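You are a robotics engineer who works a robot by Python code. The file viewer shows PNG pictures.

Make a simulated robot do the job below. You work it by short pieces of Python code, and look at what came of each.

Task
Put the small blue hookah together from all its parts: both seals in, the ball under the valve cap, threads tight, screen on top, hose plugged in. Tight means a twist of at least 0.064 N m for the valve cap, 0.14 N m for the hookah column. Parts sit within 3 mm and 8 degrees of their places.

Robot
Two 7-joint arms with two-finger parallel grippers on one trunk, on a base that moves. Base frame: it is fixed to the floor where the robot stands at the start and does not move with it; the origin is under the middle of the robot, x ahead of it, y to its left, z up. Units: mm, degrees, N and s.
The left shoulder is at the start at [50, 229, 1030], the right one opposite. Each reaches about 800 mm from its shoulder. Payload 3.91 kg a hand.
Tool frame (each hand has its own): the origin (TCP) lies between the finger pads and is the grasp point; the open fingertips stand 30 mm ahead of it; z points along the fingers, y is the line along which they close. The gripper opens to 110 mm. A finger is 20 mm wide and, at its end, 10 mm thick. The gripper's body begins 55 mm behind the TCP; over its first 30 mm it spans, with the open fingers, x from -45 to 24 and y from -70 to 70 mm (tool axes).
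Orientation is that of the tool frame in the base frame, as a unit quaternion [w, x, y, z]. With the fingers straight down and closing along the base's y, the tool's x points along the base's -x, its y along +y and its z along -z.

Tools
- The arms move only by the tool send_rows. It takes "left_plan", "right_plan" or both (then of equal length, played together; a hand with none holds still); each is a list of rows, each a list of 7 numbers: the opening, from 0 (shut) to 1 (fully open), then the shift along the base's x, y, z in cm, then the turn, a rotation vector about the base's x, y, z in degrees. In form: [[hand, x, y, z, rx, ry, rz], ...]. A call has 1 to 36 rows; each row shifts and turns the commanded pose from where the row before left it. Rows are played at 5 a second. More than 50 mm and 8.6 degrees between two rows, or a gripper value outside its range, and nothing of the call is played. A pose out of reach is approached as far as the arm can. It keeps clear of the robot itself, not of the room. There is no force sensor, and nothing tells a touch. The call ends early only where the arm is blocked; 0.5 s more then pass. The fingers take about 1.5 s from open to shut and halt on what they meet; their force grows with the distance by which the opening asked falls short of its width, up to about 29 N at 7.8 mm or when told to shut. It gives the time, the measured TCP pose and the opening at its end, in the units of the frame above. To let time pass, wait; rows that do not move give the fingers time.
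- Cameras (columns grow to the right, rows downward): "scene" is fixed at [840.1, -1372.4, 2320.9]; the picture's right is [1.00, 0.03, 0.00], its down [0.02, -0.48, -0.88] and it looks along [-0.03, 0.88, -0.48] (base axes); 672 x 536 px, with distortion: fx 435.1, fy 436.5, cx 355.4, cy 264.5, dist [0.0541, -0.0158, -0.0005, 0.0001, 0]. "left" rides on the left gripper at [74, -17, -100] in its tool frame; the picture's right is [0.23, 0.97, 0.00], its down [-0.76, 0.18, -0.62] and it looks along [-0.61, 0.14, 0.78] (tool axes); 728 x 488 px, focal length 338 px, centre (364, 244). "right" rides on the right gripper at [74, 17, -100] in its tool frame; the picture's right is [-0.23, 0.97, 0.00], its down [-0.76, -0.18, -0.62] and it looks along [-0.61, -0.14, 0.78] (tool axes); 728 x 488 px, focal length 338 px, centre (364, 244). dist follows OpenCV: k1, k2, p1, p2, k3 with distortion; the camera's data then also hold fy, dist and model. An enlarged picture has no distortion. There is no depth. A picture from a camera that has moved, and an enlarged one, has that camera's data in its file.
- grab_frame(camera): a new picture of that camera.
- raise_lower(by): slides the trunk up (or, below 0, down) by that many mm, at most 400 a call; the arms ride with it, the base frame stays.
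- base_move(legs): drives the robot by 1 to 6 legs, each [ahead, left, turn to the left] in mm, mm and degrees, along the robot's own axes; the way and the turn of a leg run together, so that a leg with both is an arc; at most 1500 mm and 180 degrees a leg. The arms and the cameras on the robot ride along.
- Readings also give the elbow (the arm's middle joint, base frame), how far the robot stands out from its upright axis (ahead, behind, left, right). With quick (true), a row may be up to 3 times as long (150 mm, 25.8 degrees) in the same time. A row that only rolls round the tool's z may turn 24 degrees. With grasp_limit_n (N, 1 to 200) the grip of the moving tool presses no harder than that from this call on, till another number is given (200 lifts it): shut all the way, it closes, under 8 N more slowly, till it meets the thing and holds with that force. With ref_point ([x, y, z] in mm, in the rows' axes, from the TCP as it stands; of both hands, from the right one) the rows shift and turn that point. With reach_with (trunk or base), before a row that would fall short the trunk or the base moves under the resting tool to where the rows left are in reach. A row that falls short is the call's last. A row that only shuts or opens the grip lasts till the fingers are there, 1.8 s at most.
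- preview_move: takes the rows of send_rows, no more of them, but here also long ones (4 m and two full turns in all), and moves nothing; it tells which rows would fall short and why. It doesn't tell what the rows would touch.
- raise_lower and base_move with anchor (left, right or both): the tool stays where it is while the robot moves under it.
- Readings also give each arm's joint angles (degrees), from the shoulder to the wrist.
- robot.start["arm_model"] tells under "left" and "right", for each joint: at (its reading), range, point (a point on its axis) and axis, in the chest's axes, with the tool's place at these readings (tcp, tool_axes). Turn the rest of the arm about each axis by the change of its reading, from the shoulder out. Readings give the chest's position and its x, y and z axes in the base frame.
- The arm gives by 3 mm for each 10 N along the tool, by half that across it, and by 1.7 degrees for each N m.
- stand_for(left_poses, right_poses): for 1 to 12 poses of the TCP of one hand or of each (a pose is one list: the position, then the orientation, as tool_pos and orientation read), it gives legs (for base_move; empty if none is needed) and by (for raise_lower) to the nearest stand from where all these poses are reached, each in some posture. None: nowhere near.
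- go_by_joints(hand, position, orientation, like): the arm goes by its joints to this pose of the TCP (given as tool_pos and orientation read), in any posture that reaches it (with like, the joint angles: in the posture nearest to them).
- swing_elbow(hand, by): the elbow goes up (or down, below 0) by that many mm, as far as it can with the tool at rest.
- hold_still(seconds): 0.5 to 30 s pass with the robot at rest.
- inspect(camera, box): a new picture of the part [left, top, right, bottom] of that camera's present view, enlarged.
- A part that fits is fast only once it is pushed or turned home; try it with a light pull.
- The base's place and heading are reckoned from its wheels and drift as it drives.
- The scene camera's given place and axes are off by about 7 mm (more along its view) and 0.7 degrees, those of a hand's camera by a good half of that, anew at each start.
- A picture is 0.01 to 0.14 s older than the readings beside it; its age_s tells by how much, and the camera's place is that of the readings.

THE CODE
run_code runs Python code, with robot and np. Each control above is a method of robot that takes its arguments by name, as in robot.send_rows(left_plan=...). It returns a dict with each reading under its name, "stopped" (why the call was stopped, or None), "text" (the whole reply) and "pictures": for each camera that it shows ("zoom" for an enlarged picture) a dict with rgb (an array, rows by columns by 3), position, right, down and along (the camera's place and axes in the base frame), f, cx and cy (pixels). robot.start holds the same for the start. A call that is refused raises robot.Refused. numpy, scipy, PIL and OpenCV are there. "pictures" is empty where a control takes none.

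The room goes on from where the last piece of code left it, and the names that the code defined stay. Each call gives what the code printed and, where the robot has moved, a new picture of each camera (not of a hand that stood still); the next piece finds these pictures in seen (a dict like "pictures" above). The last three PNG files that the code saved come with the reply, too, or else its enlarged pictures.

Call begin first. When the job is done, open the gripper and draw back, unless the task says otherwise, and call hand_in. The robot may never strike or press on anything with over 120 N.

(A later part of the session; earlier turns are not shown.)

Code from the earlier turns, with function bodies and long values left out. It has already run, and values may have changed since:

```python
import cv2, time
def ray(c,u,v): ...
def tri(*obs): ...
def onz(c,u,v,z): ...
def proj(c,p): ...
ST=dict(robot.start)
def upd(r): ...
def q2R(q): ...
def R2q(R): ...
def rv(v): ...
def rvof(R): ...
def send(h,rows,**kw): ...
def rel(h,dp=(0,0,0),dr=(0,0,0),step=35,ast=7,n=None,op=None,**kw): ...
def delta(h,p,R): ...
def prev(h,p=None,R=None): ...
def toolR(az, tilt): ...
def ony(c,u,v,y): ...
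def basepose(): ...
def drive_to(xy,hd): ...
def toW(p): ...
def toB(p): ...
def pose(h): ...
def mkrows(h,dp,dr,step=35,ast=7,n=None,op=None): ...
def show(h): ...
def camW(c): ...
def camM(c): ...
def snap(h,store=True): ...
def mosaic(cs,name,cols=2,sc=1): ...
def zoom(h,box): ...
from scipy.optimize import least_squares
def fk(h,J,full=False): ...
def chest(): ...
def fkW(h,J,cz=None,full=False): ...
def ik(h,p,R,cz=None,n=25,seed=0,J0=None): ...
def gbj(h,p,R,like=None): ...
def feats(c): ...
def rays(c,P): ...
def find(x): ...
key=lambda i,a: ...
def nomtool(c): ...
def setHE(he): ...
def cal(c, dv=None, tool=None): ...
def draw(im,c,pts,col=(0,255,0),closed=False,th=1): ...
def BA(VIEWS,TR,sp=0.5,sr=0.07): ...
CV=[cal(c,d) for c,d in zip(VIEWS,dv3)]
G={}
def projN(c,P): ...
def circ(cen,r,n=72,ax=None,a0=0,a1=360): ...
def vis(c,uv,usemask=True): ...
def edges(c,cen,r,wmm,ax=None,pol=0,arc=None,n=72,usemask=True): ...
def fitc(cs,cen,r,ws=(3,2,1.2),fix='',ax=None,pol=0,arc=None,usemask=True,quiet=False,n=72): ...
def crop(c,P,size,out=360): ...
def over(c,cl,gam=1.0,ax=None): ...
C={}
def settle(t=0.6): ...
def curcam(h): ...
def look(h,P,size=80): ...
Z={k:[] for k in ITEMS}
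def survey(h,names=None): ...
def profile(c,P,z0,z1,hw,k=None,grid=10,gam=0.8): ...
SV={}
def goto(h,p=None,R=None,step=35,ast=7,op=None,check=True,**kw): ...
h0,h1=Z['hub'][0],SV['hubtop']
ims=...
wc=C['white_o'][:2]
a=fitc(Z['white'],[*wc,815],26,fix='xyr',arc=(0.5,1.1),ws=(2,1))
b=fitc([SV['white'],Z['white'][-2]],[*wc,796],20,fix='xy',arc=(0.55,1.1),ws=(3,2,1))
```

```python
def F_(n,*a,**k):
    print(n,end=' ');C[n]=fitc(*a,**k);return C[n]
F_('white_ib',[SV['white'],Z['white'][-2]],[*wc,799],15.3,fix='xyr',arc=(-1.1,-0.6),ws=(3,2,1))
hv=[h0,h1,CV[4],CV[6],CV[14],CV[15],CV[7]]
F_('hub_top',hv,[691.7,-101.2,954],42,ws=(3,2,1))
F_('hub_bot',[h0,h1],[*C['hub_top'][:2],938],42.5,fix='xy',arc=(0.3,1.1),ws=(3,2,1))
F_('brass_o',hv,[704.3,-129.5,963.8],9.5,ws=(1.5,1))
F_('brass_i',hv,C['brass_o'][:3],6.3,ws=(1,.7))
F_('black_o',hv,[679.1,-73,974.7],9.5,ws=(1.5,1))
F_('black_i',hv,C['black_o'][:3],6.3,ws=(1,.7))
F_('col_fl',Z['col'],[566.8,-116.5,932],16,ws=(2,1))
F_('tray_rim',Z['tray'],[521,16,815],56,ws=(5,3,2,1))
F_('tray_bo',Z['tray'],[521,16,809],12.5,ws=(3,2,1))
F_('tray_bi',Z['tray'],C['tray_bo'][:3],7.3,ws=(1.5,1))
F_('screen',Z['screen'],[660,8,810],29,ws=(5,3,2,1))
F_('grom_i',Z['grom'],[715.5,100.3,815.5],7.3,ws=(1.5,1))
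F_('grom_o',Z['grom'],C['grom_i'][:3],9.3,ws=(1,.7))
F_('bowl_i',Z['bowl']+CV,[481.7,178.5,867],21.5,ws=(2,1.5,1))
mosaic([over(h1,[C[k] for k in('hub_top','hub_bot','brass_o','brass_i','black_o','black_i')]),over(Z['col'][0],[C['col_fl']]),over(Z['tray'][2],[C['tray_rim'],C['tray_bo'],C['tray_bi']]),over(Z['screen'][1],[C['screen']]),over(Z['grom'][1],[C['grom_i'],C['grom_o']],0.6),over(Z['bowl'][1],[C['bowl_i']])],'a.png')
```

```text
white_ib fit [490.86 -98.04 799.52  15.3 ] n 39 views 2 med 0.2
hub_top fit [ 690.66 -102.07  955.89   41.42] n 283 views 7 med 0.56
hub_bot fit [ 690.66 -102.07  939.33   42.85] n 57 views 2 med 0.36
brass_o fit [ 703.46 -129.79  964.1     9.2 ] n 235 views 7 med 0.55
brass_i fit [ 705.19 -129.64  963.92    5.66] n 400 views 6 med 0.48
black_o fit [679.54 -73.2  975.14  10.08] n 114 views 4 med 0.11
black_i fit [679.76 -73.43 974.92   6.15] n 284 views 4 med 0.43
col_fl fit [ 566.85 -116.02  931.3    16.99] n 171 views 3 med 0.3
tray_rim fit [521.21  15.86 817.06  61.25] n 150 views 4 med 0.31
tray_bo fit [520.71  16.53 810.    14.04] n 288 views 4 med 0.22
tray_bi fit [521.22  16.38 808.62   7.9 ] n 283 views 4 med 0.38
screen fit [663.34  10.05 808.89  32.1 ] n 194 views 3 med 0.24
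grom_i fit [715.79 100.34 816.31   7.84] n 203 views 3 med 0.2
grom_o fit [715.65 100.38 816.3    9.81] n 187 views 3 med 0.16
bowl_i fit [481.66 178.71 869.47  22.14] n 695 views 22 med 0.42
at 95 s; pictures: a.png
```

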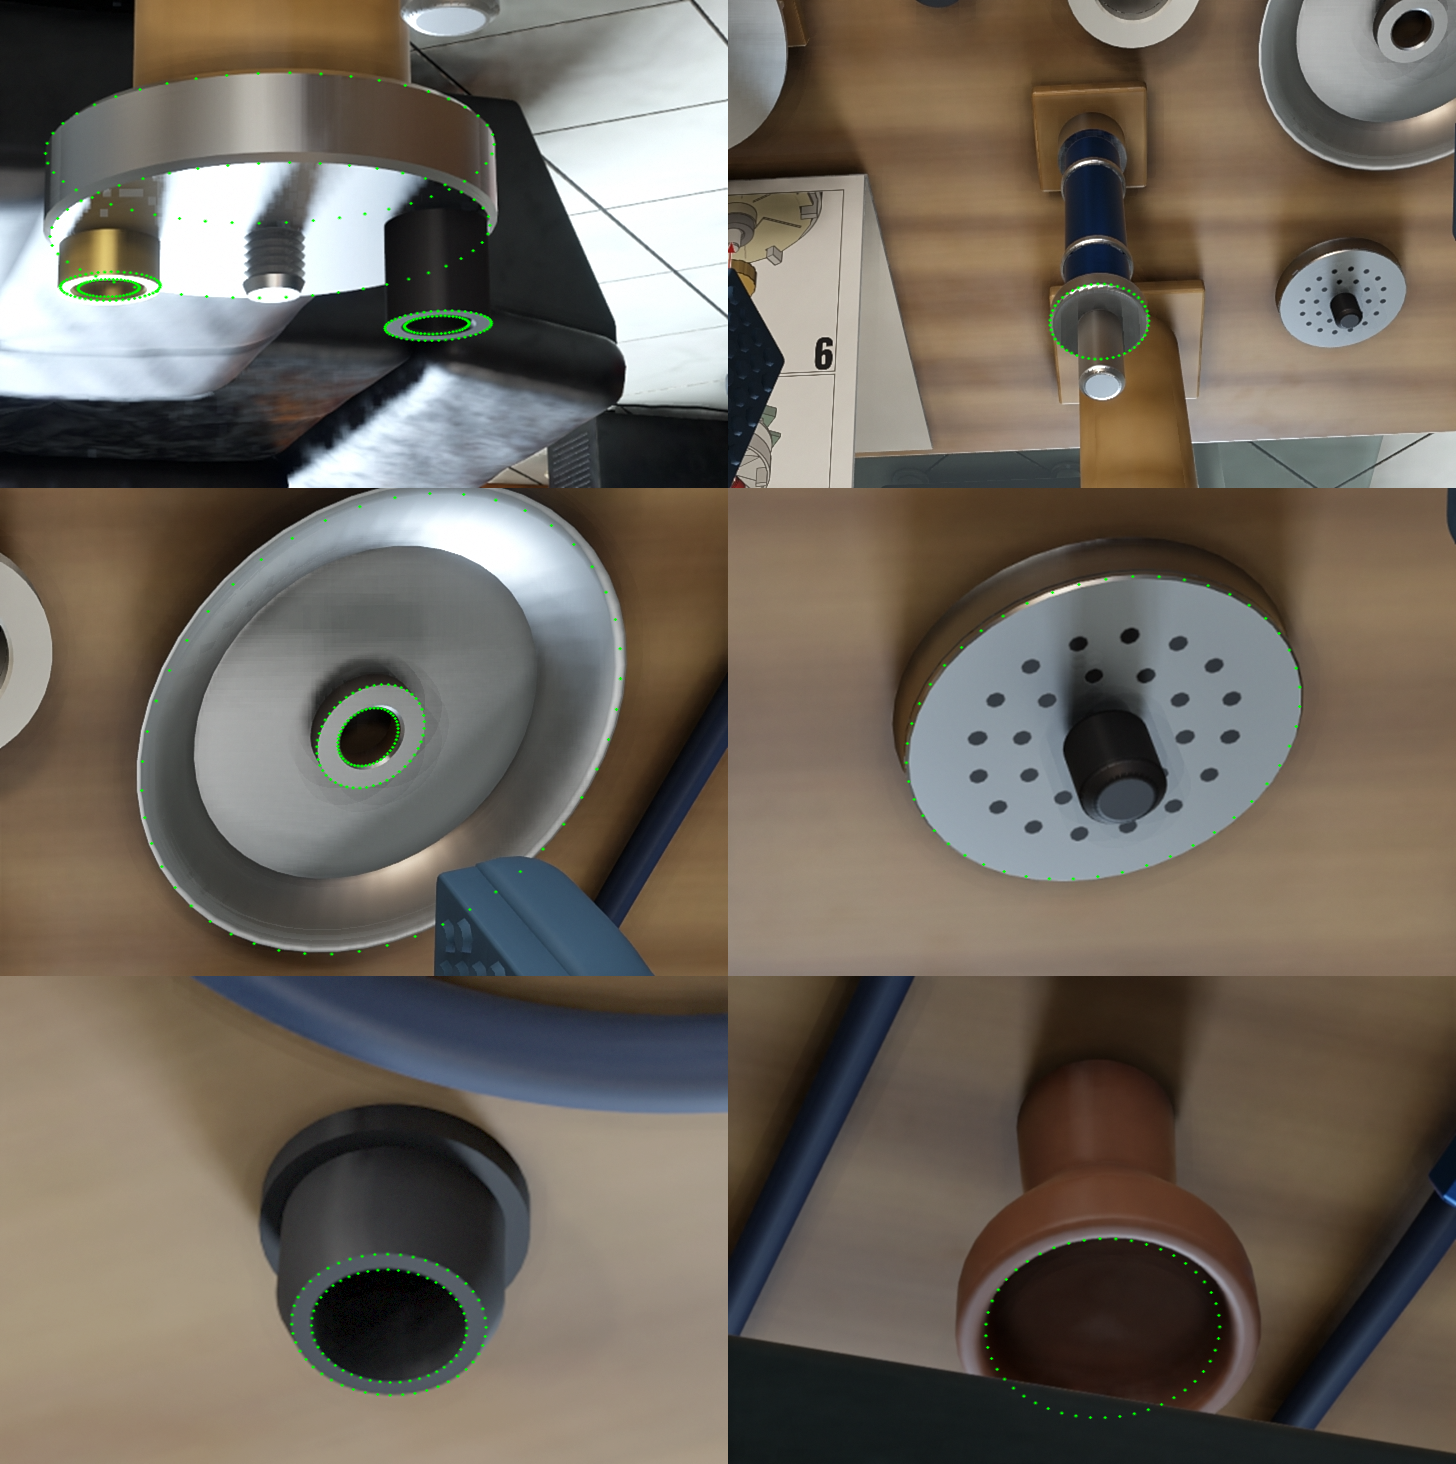

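```python
goto('right',[400,-130,1100],toolR(0,0));settle()
goto('left',[400,200,1150],toolR(-80,45));settle();show('left');show('right')
p,R=pose('right')
c=look('left',p+[0,0,80],300)
mosaic([profile(c,p,1050,1340,130,k=3)],'a.png',1)
```

```text
left [ 402.    201.77 1150.1 ] z [0.128, -0.697, -0.705] y [0.984, 0.177, 0.003] w 110.1 J [124.7, 71.1, -104.6, 112.6, 135.5, -66.9, -40.7] elb [ 146.  511. 1211.] chest z 1147.8
right [ 399.65 -130.39 1100.7 ] z [-0.001, 0.002, -1.0] y [0.006, 1.0, 0.002] w 109.7 J [125.0, 36.4, -105.9, 107.6, -61.7, 87.7, -112.9] elb [ 267. -400. 1294.] chest z 1147.8
at 101 s; pictures: scene, right, left, a.png
```

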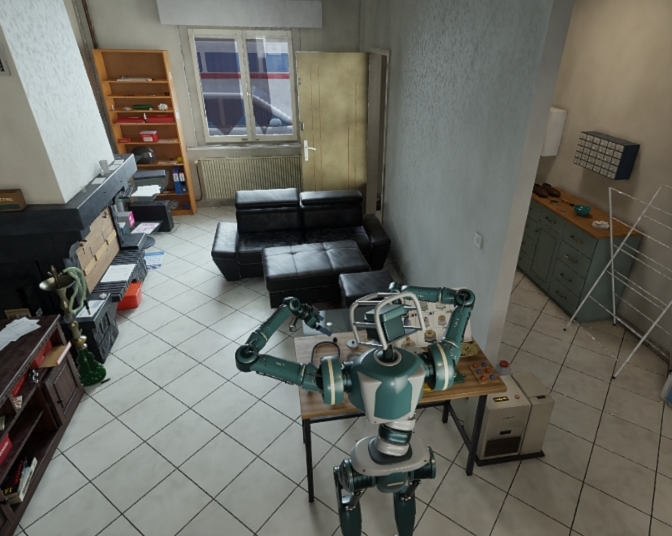

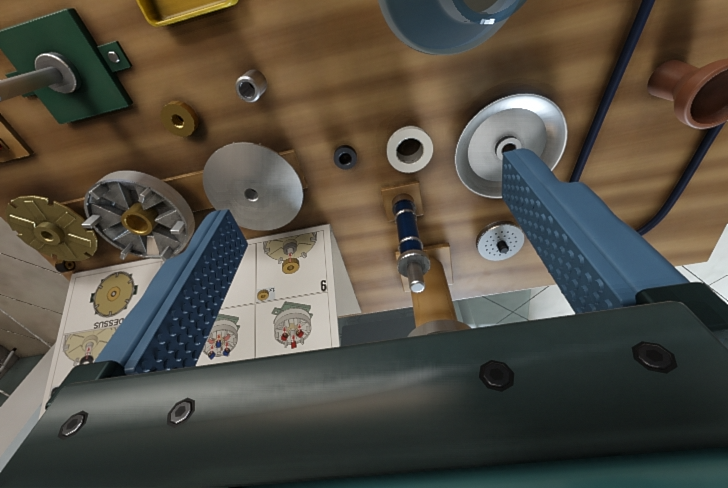

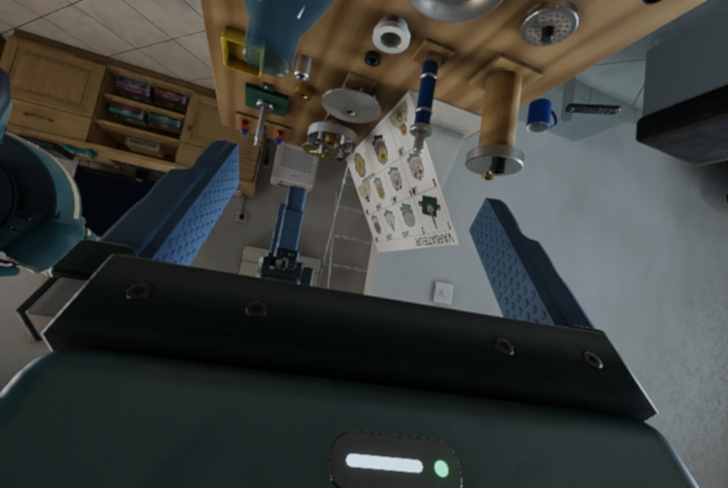

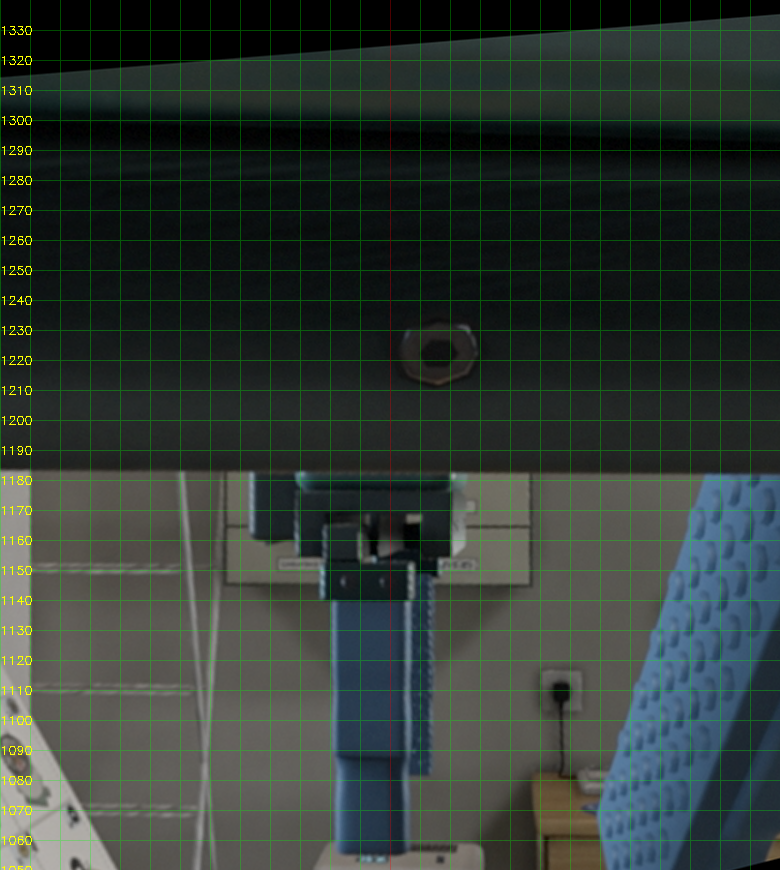

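```python
Z['hub'].append(look('left',[691,-101,960],110));Z['col'].append(look('left',[567,-116,880],190))
goto('left',[400,170,1170],toolR(-80,72));settle();show('left')
c=look('left',p+[0,0,100],330)
mosaic([profile(c,p,1050,1340,130,k=3),profile(Z['col'][-1],[566.8,-116.2],790,980,30,k=4.5)],'a.png',2)
```

```text
left [ 399.33  167.54 1169.9 ] z [0.16, -0.935, -0.316] y [0.986, 0.169, -0.002] w 110.1 J [112.1, 76.6, -99.0, 117.0, 155.2, -47.6, -58.3] elb [ 133.  526. 1181.] chest z 1147.8
at 103 s; pictures: scene, left, a.png
```

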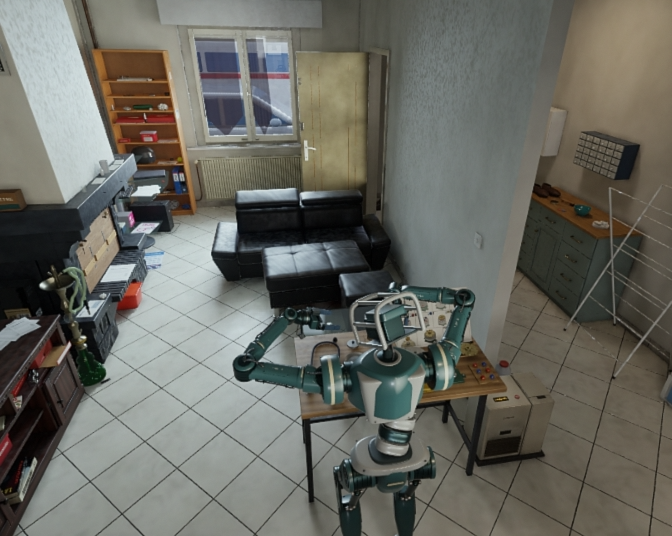

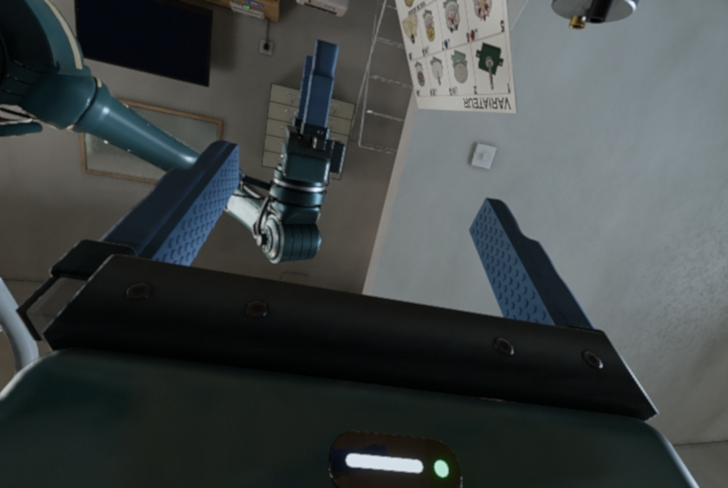

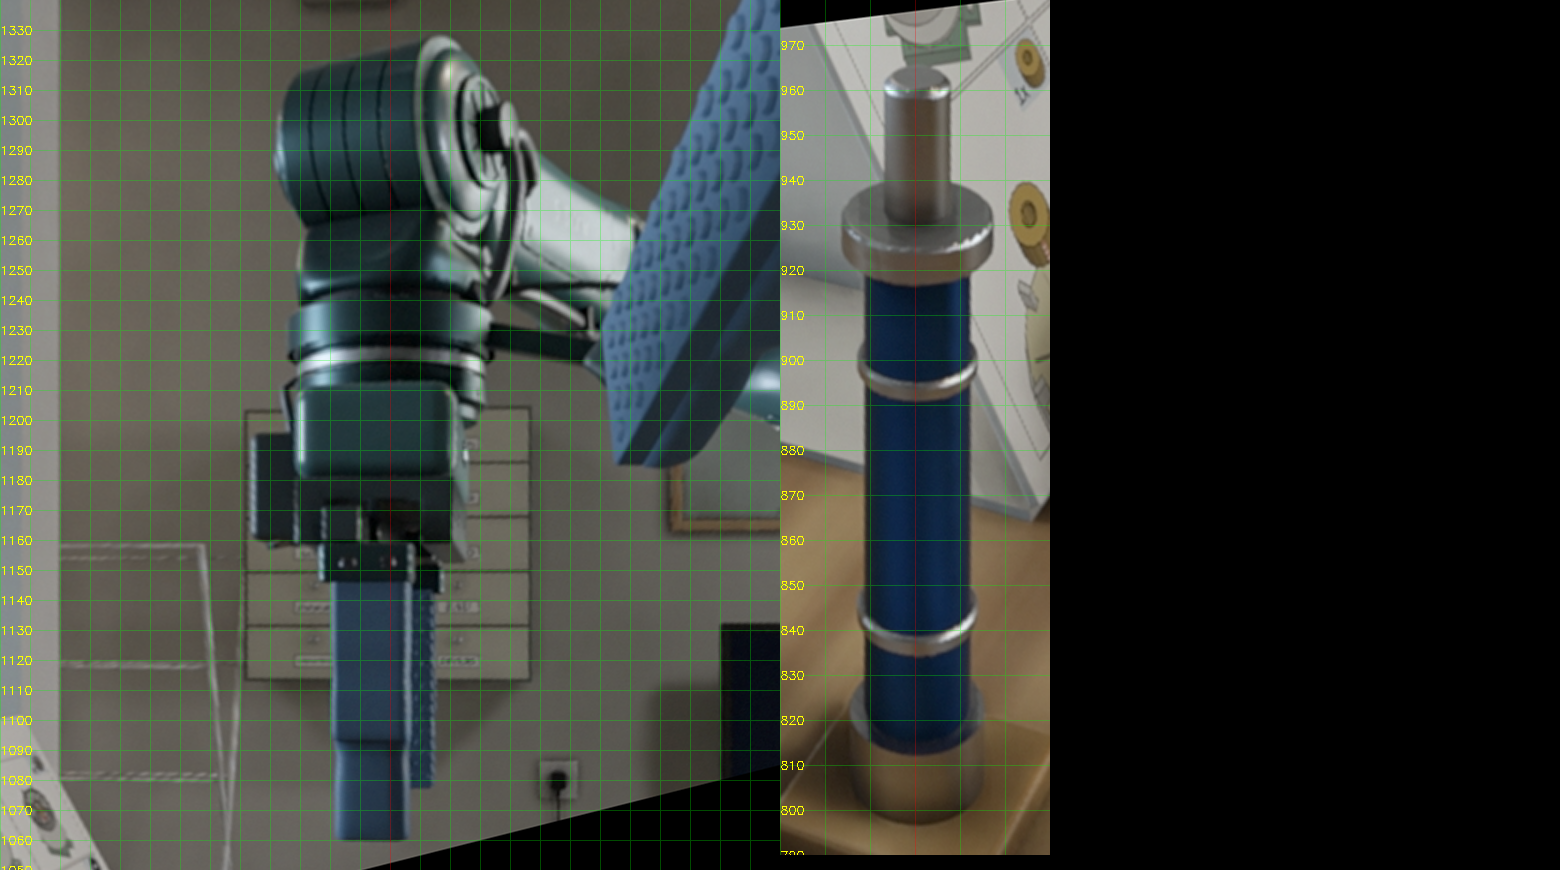

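```python
goto('left',[350,190,1060],toolR(-90,30));settle();show('left')
def est(h):
    c=snap(h,False);return nomtool(c)
def opn(h,w,n=1,**kw): return send(h,[[w/110.,0,0,0,0,0,0]]*n,**kw)
def fine(h,p,R,tol=0.8,it=2,**kw):
    for k in range(it):
        settle(0.5);p0,R0=est(h);dp=np.array(p)-p0;dr=rvof(R@R0.T)
        if np.linalg.norm(dp)<tol and np.linalg.norm(dr)<0.25: break
        rel(h,dp,dr,**kw)
    else: settle(0.5);p0,R0=est(h);dp=np.array(p)-p0;dr=rvof(R@R0.T)
    print('fine',h,'err',dp,dr)
Rv=toolR(0,0)
goto('right',[485,-98,1040],Rv,op=72/110)
goto('right',[488,-98,900],Rv,step=25);fine('right',[490.9,-98,900],Rv);show('right')
c=look('right',C['white_o'][:3],90);x=fitc([c],C['white_o'][:3],26,fix='r',pol=-1);x2=fitc([c],C['white_o'][:3],26,fix='zr',pol=-1);print(c['T'][0])
mosaic([over(c,[x2])],'a.png',1)
```

```text
left [ 350.62  190.84 1057.1 ] z [0.004, -0.505, -0.863] y [1.0, -0.001, 0.005] w 110.1 J [119.8, 71.0, -108.8, 125.5, 121.9, -68.2, -40.3] elb [ 153.  513. 1203.] chest z 1152.4
fine right err [-0.3   1.76  0.95] [-0.45 -0.28  0.28]
right [ 490.48 -100.03  898.5 ] z [-0.003, 0.008, -1.0] y [0.006, 1.0, 0.007] w 71.9 J [100.9, 23.1, -116.5, 88.3, -78.2, 68.2, -119.1] elb [ 337. -332. 1196.] chest z 1149.1
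fit [490.95 -98.72 822.67  26.  ] n 66 views 1 med 0.03
fit [490.57 -98.72 823.45  26.  ] n 67 views 1 med 0.12
[491.2  -99.76 899.05]
at 110 s; pictures: scene, right, left, a.png
```

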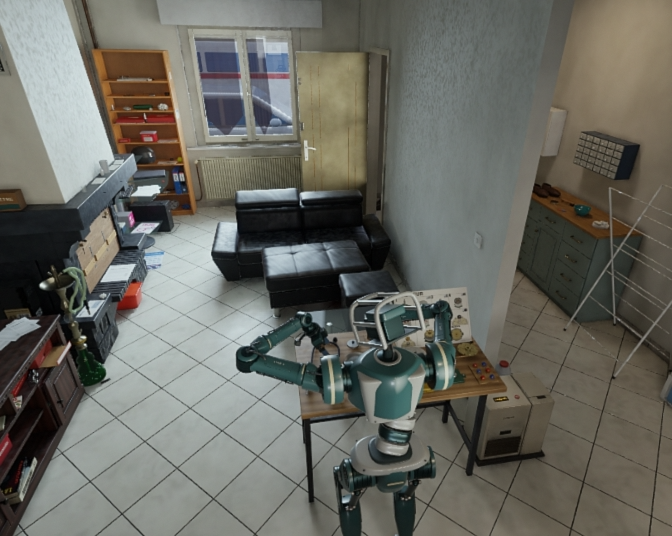

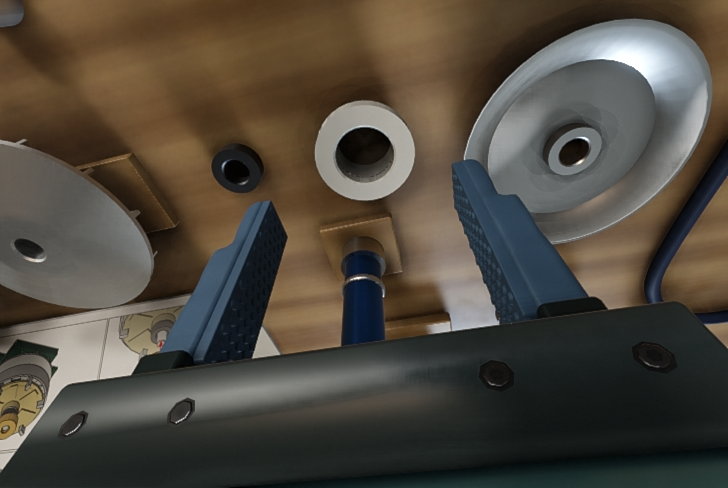

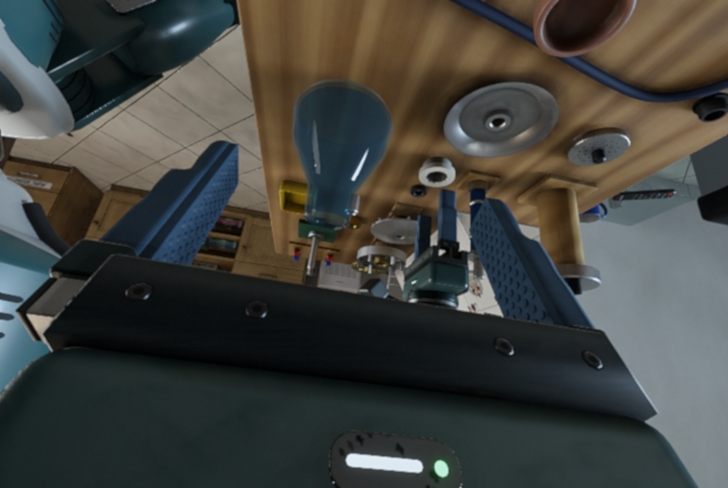

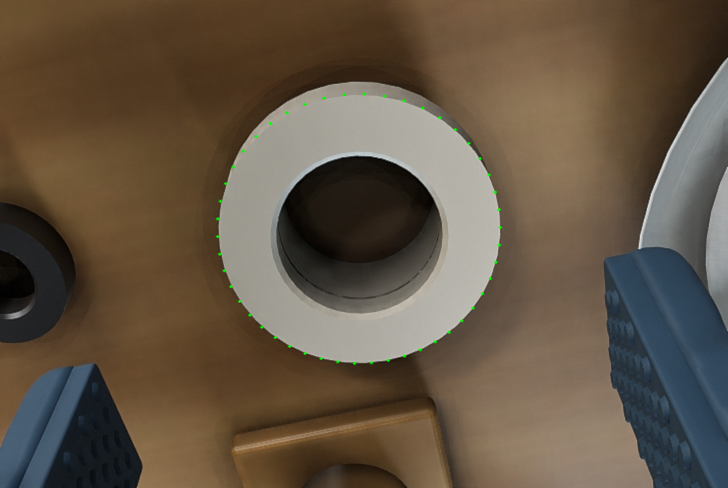

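```python
def meas():
    c=look('right',C['white_o'][:3],90);x=fitc([c],C['white_o'][:3],26,fix='r',pol=-1,quiet=True);p,R=c['T']
    return p,x[:3]-p,rvof(R@Rv.T)
print(meas())
for d in [(0,0,0),(0,1,0),(0,1,0),(0,1,0),(0,-1,0),(0,-1,0),(0,-1,0),(2,0,0),(-2,0,0),(0,0,-2),(0,0,-2),(0,0,2),(0,0,2)]:
    rel('right',d);a=pose('right')[0];settle(0.5);m=meas();print(d,a,m[0],m[1],m[2],ST['right_joint angles'])
```

```text
(array([491.2 , -99.76, 899.05]), array([ -0.24,   1.04, -76.39]), array([ 0.45,  0.28, -0.28]))
(0, 0, 0) [490.5  -99.93 898.5 ] [491.22 -99.66 899.05] [ -0.23   0.88 -76.45] [ 0.44  0.28 -0.28] [100.9, 23.1, -116.5, 88.3, -78.2, 68.2, -119.1]
(0, 1, 0) [490.02 -97.47 899.6 ] [490.18 -97.56 899.91] [  0.16  -0.56 -76.38] [ 0.43  0.19 -0.25] [100.8, 22.9, -116.5, 88.3, -78.2, 68.2, -118.9]
(0, 1, 0) [490.12 -96.57 897.6 ] [490.51 -96.44 898.19] [ -0.02  -1.59 -75.3 ] [ 0.4   0.22 -0.26] [100.7, 22.7, -116.5, 88.1, -78.2, 68.1, -118.8]
(0, 1, 0) [489.75 -94.54 897.5 ] [489.74 -95.21 898.53] [  0.25  -2.87 -75.37] [ 0.48  0.23 -0.31] [100.7, 22.5, -116.4, 88.1, -78.2, 68.1, -118.7]
(0, -1, 0) [491.05 -96.06 896.9 ] [490.93 -95.99 897.5 ] [  0.42  -1.83 -75.34] [ 0.44  0.19 -0.27] [100.7, 22.7, -116.4, 88.2, -78.3, 68.1, -118.7]
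(0, -1, 0) [489.74 -95.97 897.9 ] [489.87 -96.53 898.1 ] [  0.49  -0.75 -75.46] [ 0.48  0.27 -0.3 ] [100.7, 22.9, -116.5, 88.3, -78.3, 68.1, -118.8]
(0, -1, 0) [490.01 -98.9  897.7 ] [490.06 -98.44 898.64] [  0.08   0.37 -75.43] [ 0.43  0.22 -0.29] [100.7, 23.0, -116.5, 88.3, -78.3, 68.2, -119.0]
(2, 0, 0) [490.98 -98.2  898.3 ] [492.2  -98.47 899.03] [ -1.84   0.75 -75.42] [ 0.47  0.22 -0.28] [100.6, 22.9, -116.4, 87.8, -78.2, 68.3, -119.4]
(-2, 0, 0) [491.19 -98.65 898.6 ] [490.95 -98.28 898.97] [ -0.16   0.35 -75.41] [ 0.46  0.17 -0.27] [100.7, 23.0, -116.4, 88.2, -78.3, 68.2, -119.0]
(0, 0, -2) [491.17 -99.67 895.5 ] [490.54 -99.29 896.14] [  0.02   1.4  -73.27] [ 0.46  0.21 -0.23] [100.5, 23.1, -116.5, 88.3, -78.5, 68.0, -119.0]
(0, 0, -2) [490.2  -99.87 894.4 ] [490.66 -99.49 894.7 ] [  0.03   1.39 -71.22] [ 0.46  0.2  -0.26] [100.2, 23.1, -116.6, 88.2, -78.7, 67.8, -119.0]
(0, 0, 2) [491.74 -99.39 896.7 ] [491.11 -99.03 896.74] [ -0.14   0.35 -73.38] [ 0.47  0.2  -0.27] [100.4, 23.0, -116.5, 88.2, -78.5, 68.0, -119.0]
(0, 0, 2) [491.35 -97.46 898.  ] [491.15 -98.02 898.6 ] [ -0.18   0.38 -75.38] [ 0.44  0.19 -0.25] [100.6, 23.1, -116.3, 88.2, -78.4, 68.3, -119.0]
at 124 s; pictures: scene, 250_zoom.png, 253_zoom.png, 256_zoom.png
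```

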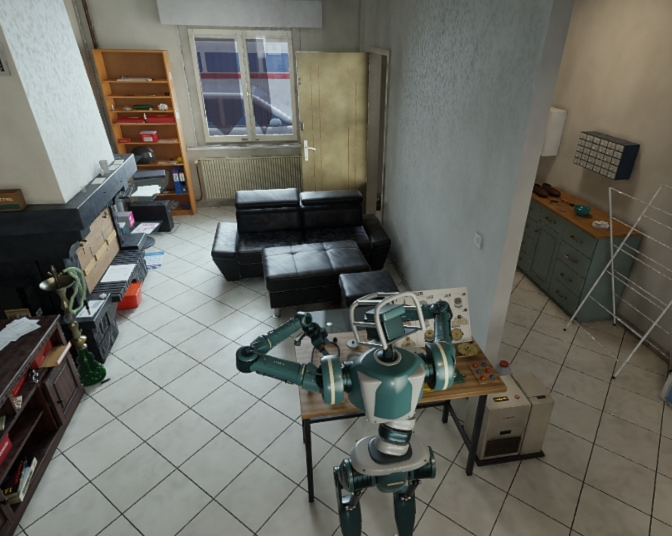

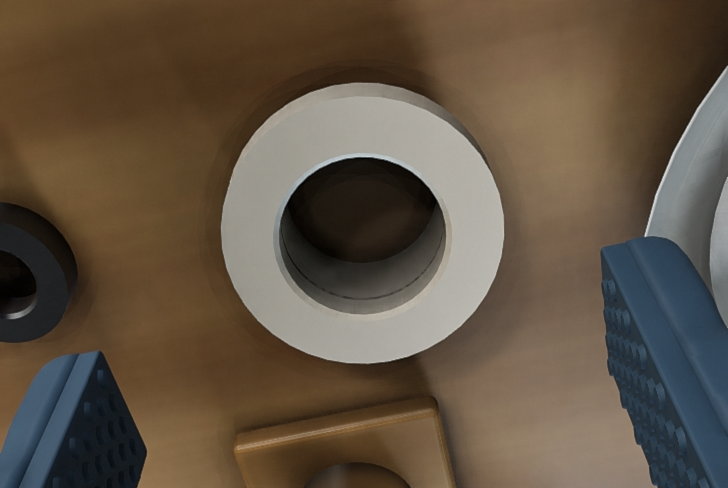

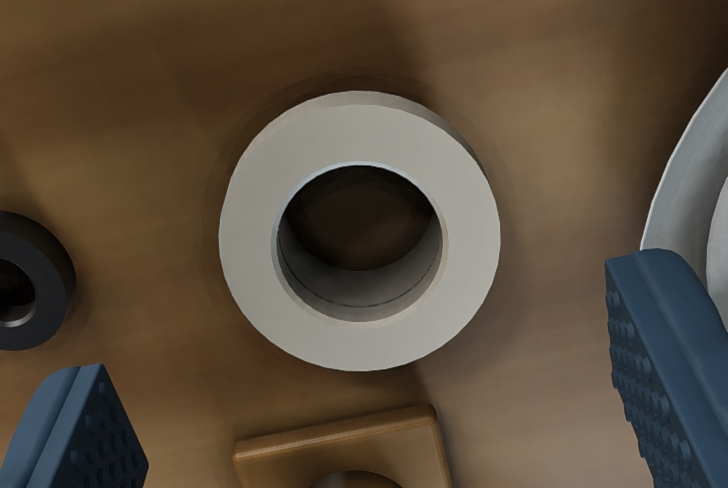

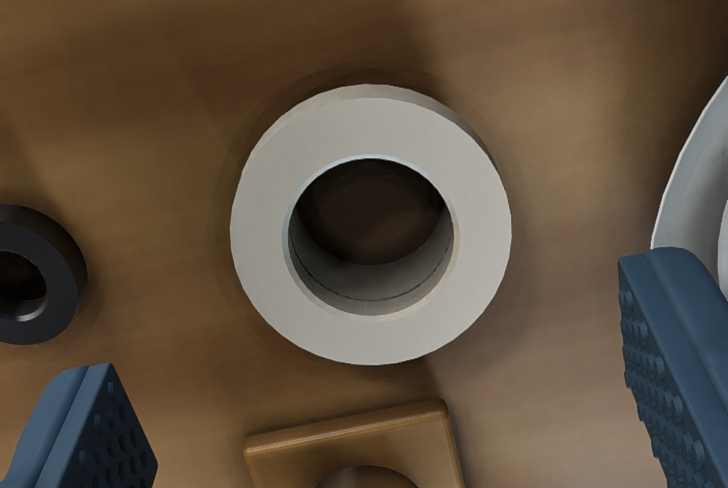

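```python
rel('right',(0,0.3,-40),(-0.4,-0.2,0.2),step=15);settle();m=meas();print(m)
rel('right',(m[1][0],m[1][1],m[1][2]+23),step=6);settle();m=meas();print(m)
c=look('right',C['white_o'][:3],110);mosaic([c],'a.png',1)
```

```text
(array([489.37, -98.69, 859.39]), array([  0.19,   0.52, -36.06]), array([-0.18, -0.04, -0.26]))
(array([489.43, -98.29, 845.95]), array([  1.  ,   0.35, -22.72]), array([-0.18, -0.12, -0.28]))
at 127 s; pictures: scene, right, a.png
```

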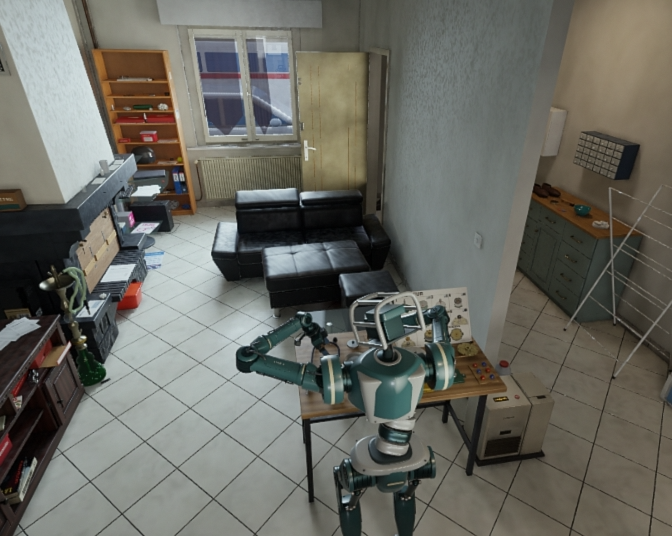

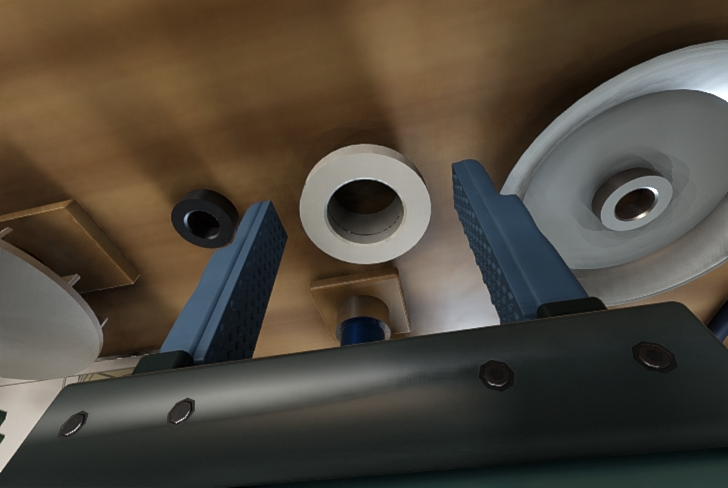

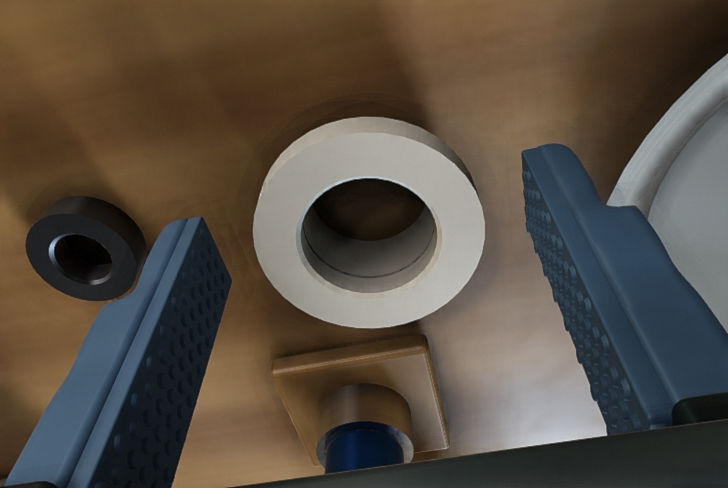

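```python
rel('right',(0.8,0.2,0.3))
opn('right',56);opn('right',0);show('right')
rel('right',(-3,0,40),step=12);rel('right',(-5,0,130),step=30);settle();show('right')
def fitbody(cs,cen,ax,circles,ws=(1.5,1,0.6),freeax=True,usemask=False,quiet=False,fixz=False):
    # circles: (offset along the axis, radius, polarity, arc)
    cen=np.array(cen,float);ax=np.array(ax,float)
    for w in ws:
        E=[]
        for c in cs:
            for (o,r,pol,arc) in circles:
                e=edges(c,cen+o*ax,r,w,ax,pol,arc,120,usemask)
                if e is not None and len(e[0])>3: E.append((c,o,r,e))
        b1=np.cross(ax,[0,1,0] if abs(ax[1])<.9 else [1,0,0]);b1/=np.linalg.norm(b1);b2=np.cross(ax,b1)
        def un(y):
            a=ax+(y[3]*b1+y[4]*b2)*0.01745*freeax;return cen+y[:3]*np.array([1,1,0 if fixz else 1]),a/np.linalg.norm(a)
        def f(y):
            cc,a=un(y)
            return np.concatenate([((projN(c,circ(cc+o*a,r,120,a)[e[0]])-e[1])*e[2]).sum(1)*np.linalg.norm(c['position']-cc)/c['f']*np.sqrt(e[3]) for c,o,r,e in E]+[y*1e-3])
        s=least_squares(f,np.zeros(5),loss='cauchy',f_scale=max(0.12,w/5));cen,ax=un(s.x)
    if not quiet: print('body',cen,'tilt xy deg',np.degrees(ax[:2]),'n',len(s.fun),'med',np.median(np.abs(s.fun)).round(3))
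    return cen,ax
def overb(c,cen,ax,circles,gam=1.0): return over(c,[np.r_[cen+o[0]*ax,o[1]] for o in circles],gam,ax)
WHITE=[(0,26,0,None),(-8,26,0,(0.5,1.1)),(-1,15.3,1,(-0.2,1.1))]
p,R=est('right');c=look('right',p+[0,0,-23],90)
cen,ax=fitbody([c],p+[0,0,-23],[0,0,1],WHITE[:1]);print(R.T@(cen-p),np.degrees(R.T@ax))
mosaic([overb(c,cen,ax,WHITE)],'a.png',1)
```

```text
right [490.85 -97.86 846.4 ] z [0.001, -0.004, -1.0] y [0.006, 1.0, -0.004] w 50.0 J [95.0, 21.0, -118.5, 85.4, -82.8, 64.0, -118.1] elb [ 343. -324. 1164.] chest z 1149.1
right [ 482.37  -98.23 1015.4 ] z [0.001, -0.004, -1.0] y [0.006, 1.0, -0.004] w 50.0 J [112.1, 25.1, -110.5, 90.8, -70.1, 79.7, -119.4] elb [ 319. -346. 1250.] chest z 1150.8
body [482.48 -97.94 992.66] tilt xy deg [0.03 0.14] n 114 med 0.043
[ 0.25 -0.14 22.88] [ -0.14  -0.07 -57.3 ]
at 132 s; pictures: scene, right, a.png
```

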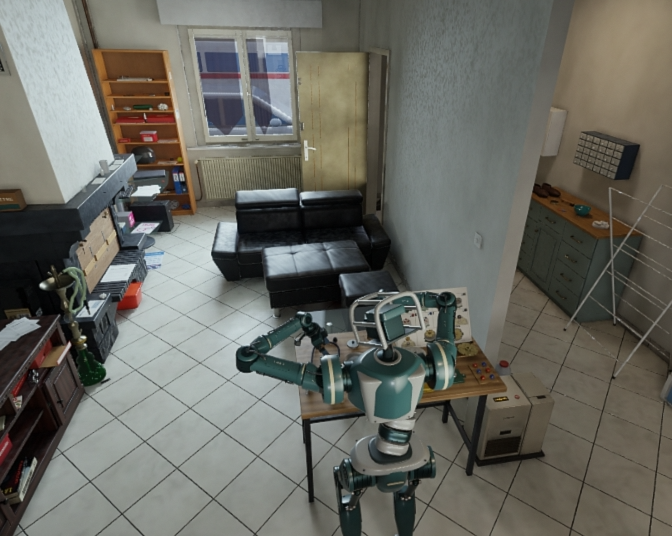

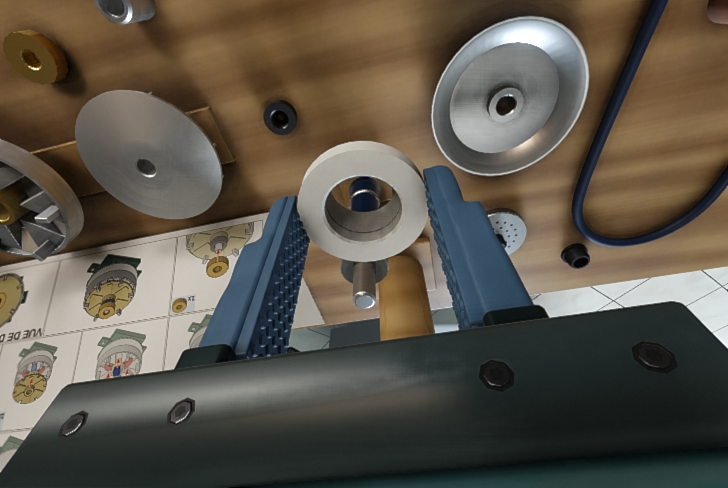

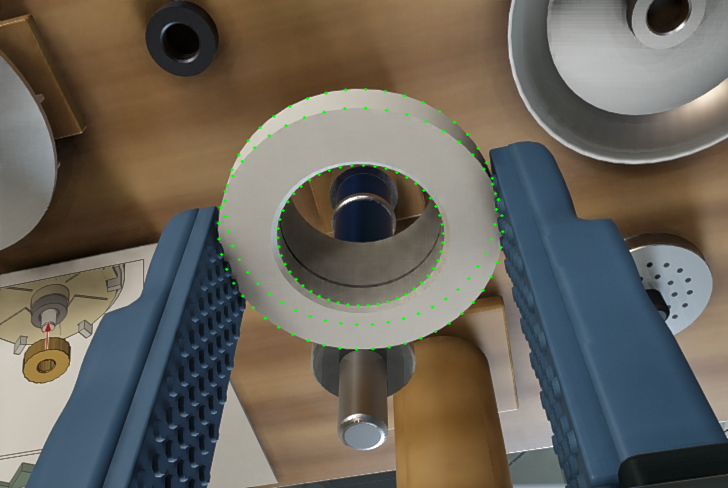

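```python
V=np.array([340.4,-41.7,949.1])
goto('right',[V[0],V[1],1012],Rv,step=25);settle();show('right')
p,R=est('right');c=look('right',V+[0,0,18],110);cl=look('left',V+[0,0,20],100)
cen,ax=fitbody([c],p+[0,0,-23],[0,0,1],WHITE[:1]);print(R.T@(cen-p),np.degrees(R.T@ax))
x=fitc([c],V,26,fix='zr',arc=(-0.1,1.1),usemask=False,ws=(2,1));xl=fitc([cl],V,26,fix='zr',ws=(2,1))
cen2,ax2=fitbody([cl],cen,ax,WHITE[:2],freeax=False,fixz=True)
mosaic([over(c,[x,np.r_[x[:3],21.07]]),over(cl,[xl,np.r_[cen2,26],np.r_[cen2-[0,0,22],20.2]])],'a.png',2)
```

```text
right [ 341.82  -41.06 1010.7 ] z [0.0, 0.003, -1.0] y [-0.003, 1.0, 0.003] w 50.0 J [117.9, 22.3, -107.8, 117.0, -69.1, 73.2, -92.6] elb [ 314. -331. 1279.] chest z 1149.2
body [341.66 -41.71 988.64] tilt xy deg [ 0.32 -0.16] n 109 med 0.023
[ 0.3  -0.12 22.82] [ -0.3    0.01 -57.29]
fit [341.  -41.4 949.1  26. ] n 36 views 1 med 0.06
fit [340.64 -43.24 949.1   26.  ] n 41 views 1 med 0.15
body [341.24 -43.16 988.64] tilt xy deg [ 0.32 -0.16] n 111 med 0.102
at 135 s; pictures: scene, right, a.png
```

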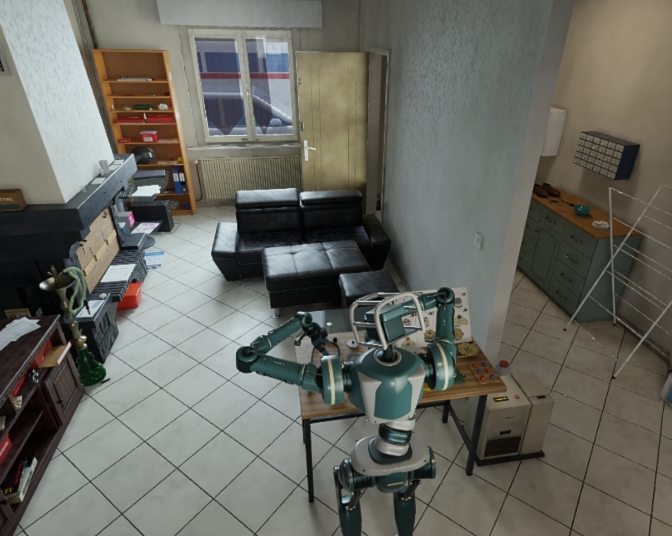

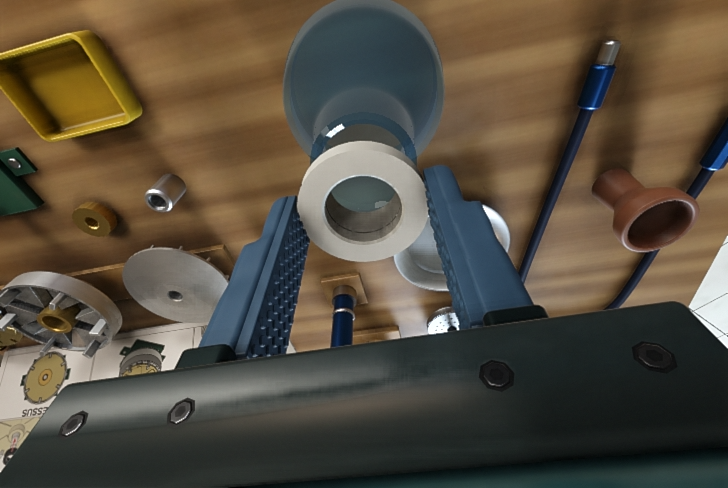

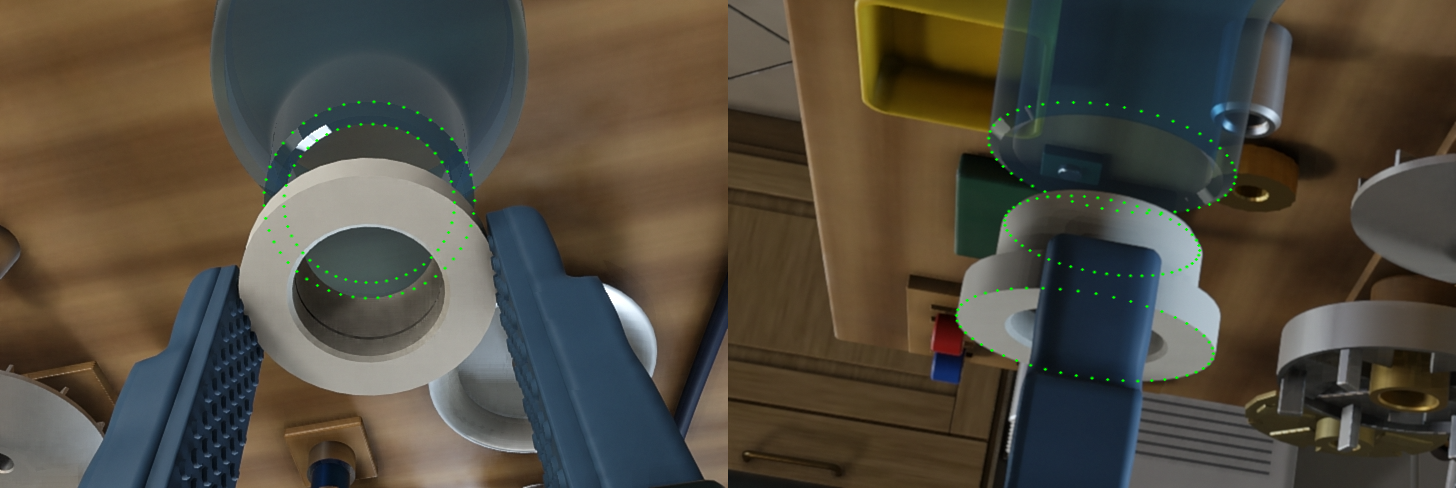

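```python
def push(h,steps,d=(0,0,-1),maxlag=4,**kw):
    d=np.array(d,float);p0,R0=est(h);cum=0
    for s in steps:
        r=rel(h,d*s,step=4,**kw);cum+=s;p,R=est(h);lag=cum-(p-p0)@d
        print('cmd %.1f lag %.1f'%(cum,lag),p,rvof(R@R0.T),ST[h+'_grip_width'])
        if lag>maxlag or r.get('stopped'): break
rel('right',(-0.5,0.2,-11),step=6);settle()
push('right',[3,3,3,3,3,3,2])
p,R=est('right');c=look('right',V+[0,0,8],110);cl=look('left',V+[0,0,5],100)
cen,ax=fitbody([c],p+[0,0,-23],[0,0,1],WHITE[:1]);print(R.T@(cen-p),np.degrees(R.T@ax))
mosaic([c,cl],'a.png',2)
```

```text
cmd 3.0 lag 1.2 [341.5  -40.3  998.46] [ 0.02 -0.06 -0.04] 50.0
cmd 6.0 lag 0.1 [342.11 -41.23 994.41] [ 0.01 -0.05  0.01] 50.0
cmd 9.0 lag 0.9 [341.28 -40.39 992.21] [-0.01 -0.05  0.01] 50.0
cmd 12.0 lag 2.3 [341.41 -40.11 990.59] [ 0.03 -0.03 -0.01] 50.0
cmd 15.0 lag 2.7 [341.28 -41.32 987.98] [ 0.03 -0.01  0.05] 50.0
cmd 18.0 lag 1.6 [341.03 -40.96 983.89] [-0.   -0.03 -0.01] 50.0
cmd 20.0 lag 2.2 [340.67 -40.65 982.48] [ 0.05 -0.02 -0.02] 50.0
body [340.37 -40.72 959.6 ] tilt xy deg [ 0.32 -0.11] n 110 med 0.051
[ 0.28 -0.14 22.88] [ -0.26   0.08 -57.3 ]
at 140 s; pictures: scene, right, a.png
```

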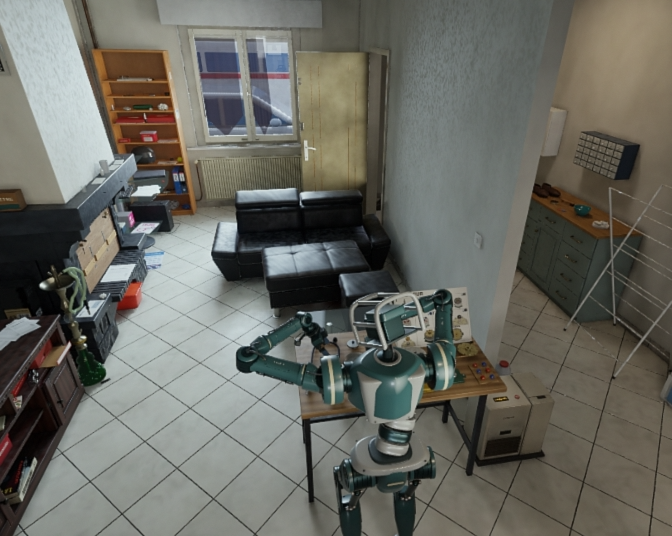

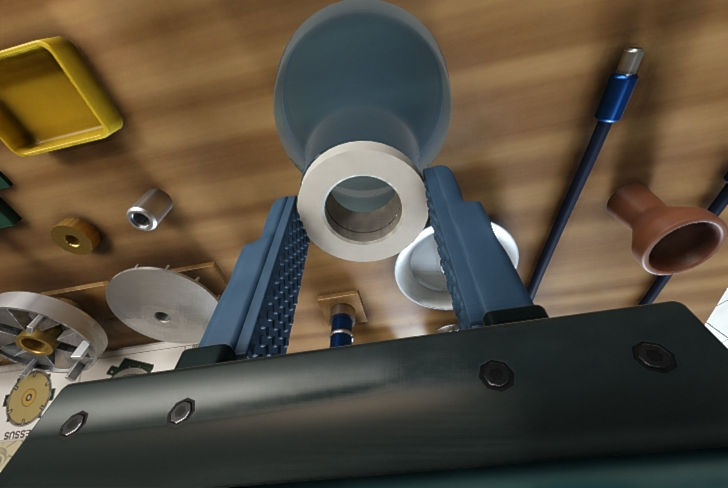

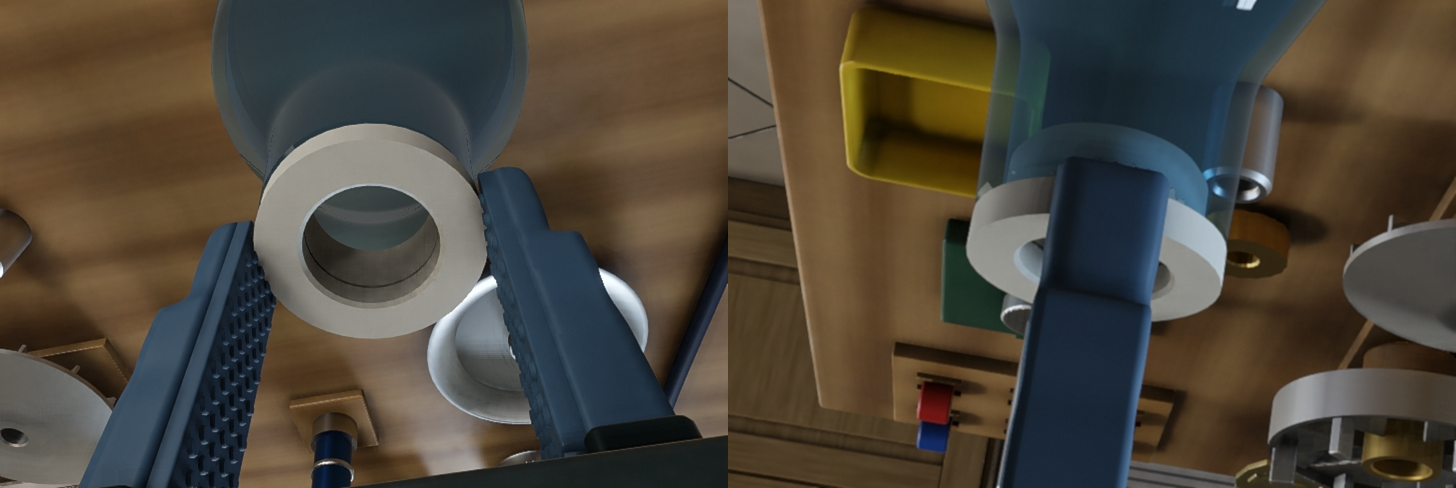

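```python
push('right',[2,2,2,2],maxlag=4)
p,R=est('right');c=look('right',V+[0,0,8],110);cl=look('left',V+[0,0,5],100)
cen,ax=fitbody([c],p+[0,0,-23],[0,0,1],WHITE[:1]);print(R.T@(cen-p),np.degrees(R.T@ax))
mosaic([c,cl],'a.png',2)
```

```text
cmd 2.0 lag -0.3 [341.23 -40.71 980.23] [-0.13 -0.04  0.09] 50.0
cmd 4.0 lag 1.7 [341.1  -40.98 980.2 ] [-0.26 -0.06  0.13] 50.0
cmd 6.0 lag 3.7 [341.12 -40.94 980.16] [-0.27 -0.06  0.12] 50.0
cmd 8.0 lag 5.7 [341.03 -40.92 980.17] [-0.28 -0.07  0.14] 50.0
body [340.72 -41.1  957.31] tilt xy deg [0.04 0.1 ] n 110 med 0.036
[ 0.32 -0.15 22.85] [ -0.06   0.01 -57.3 ]
at 142 s; pictures: scene, a.png
```

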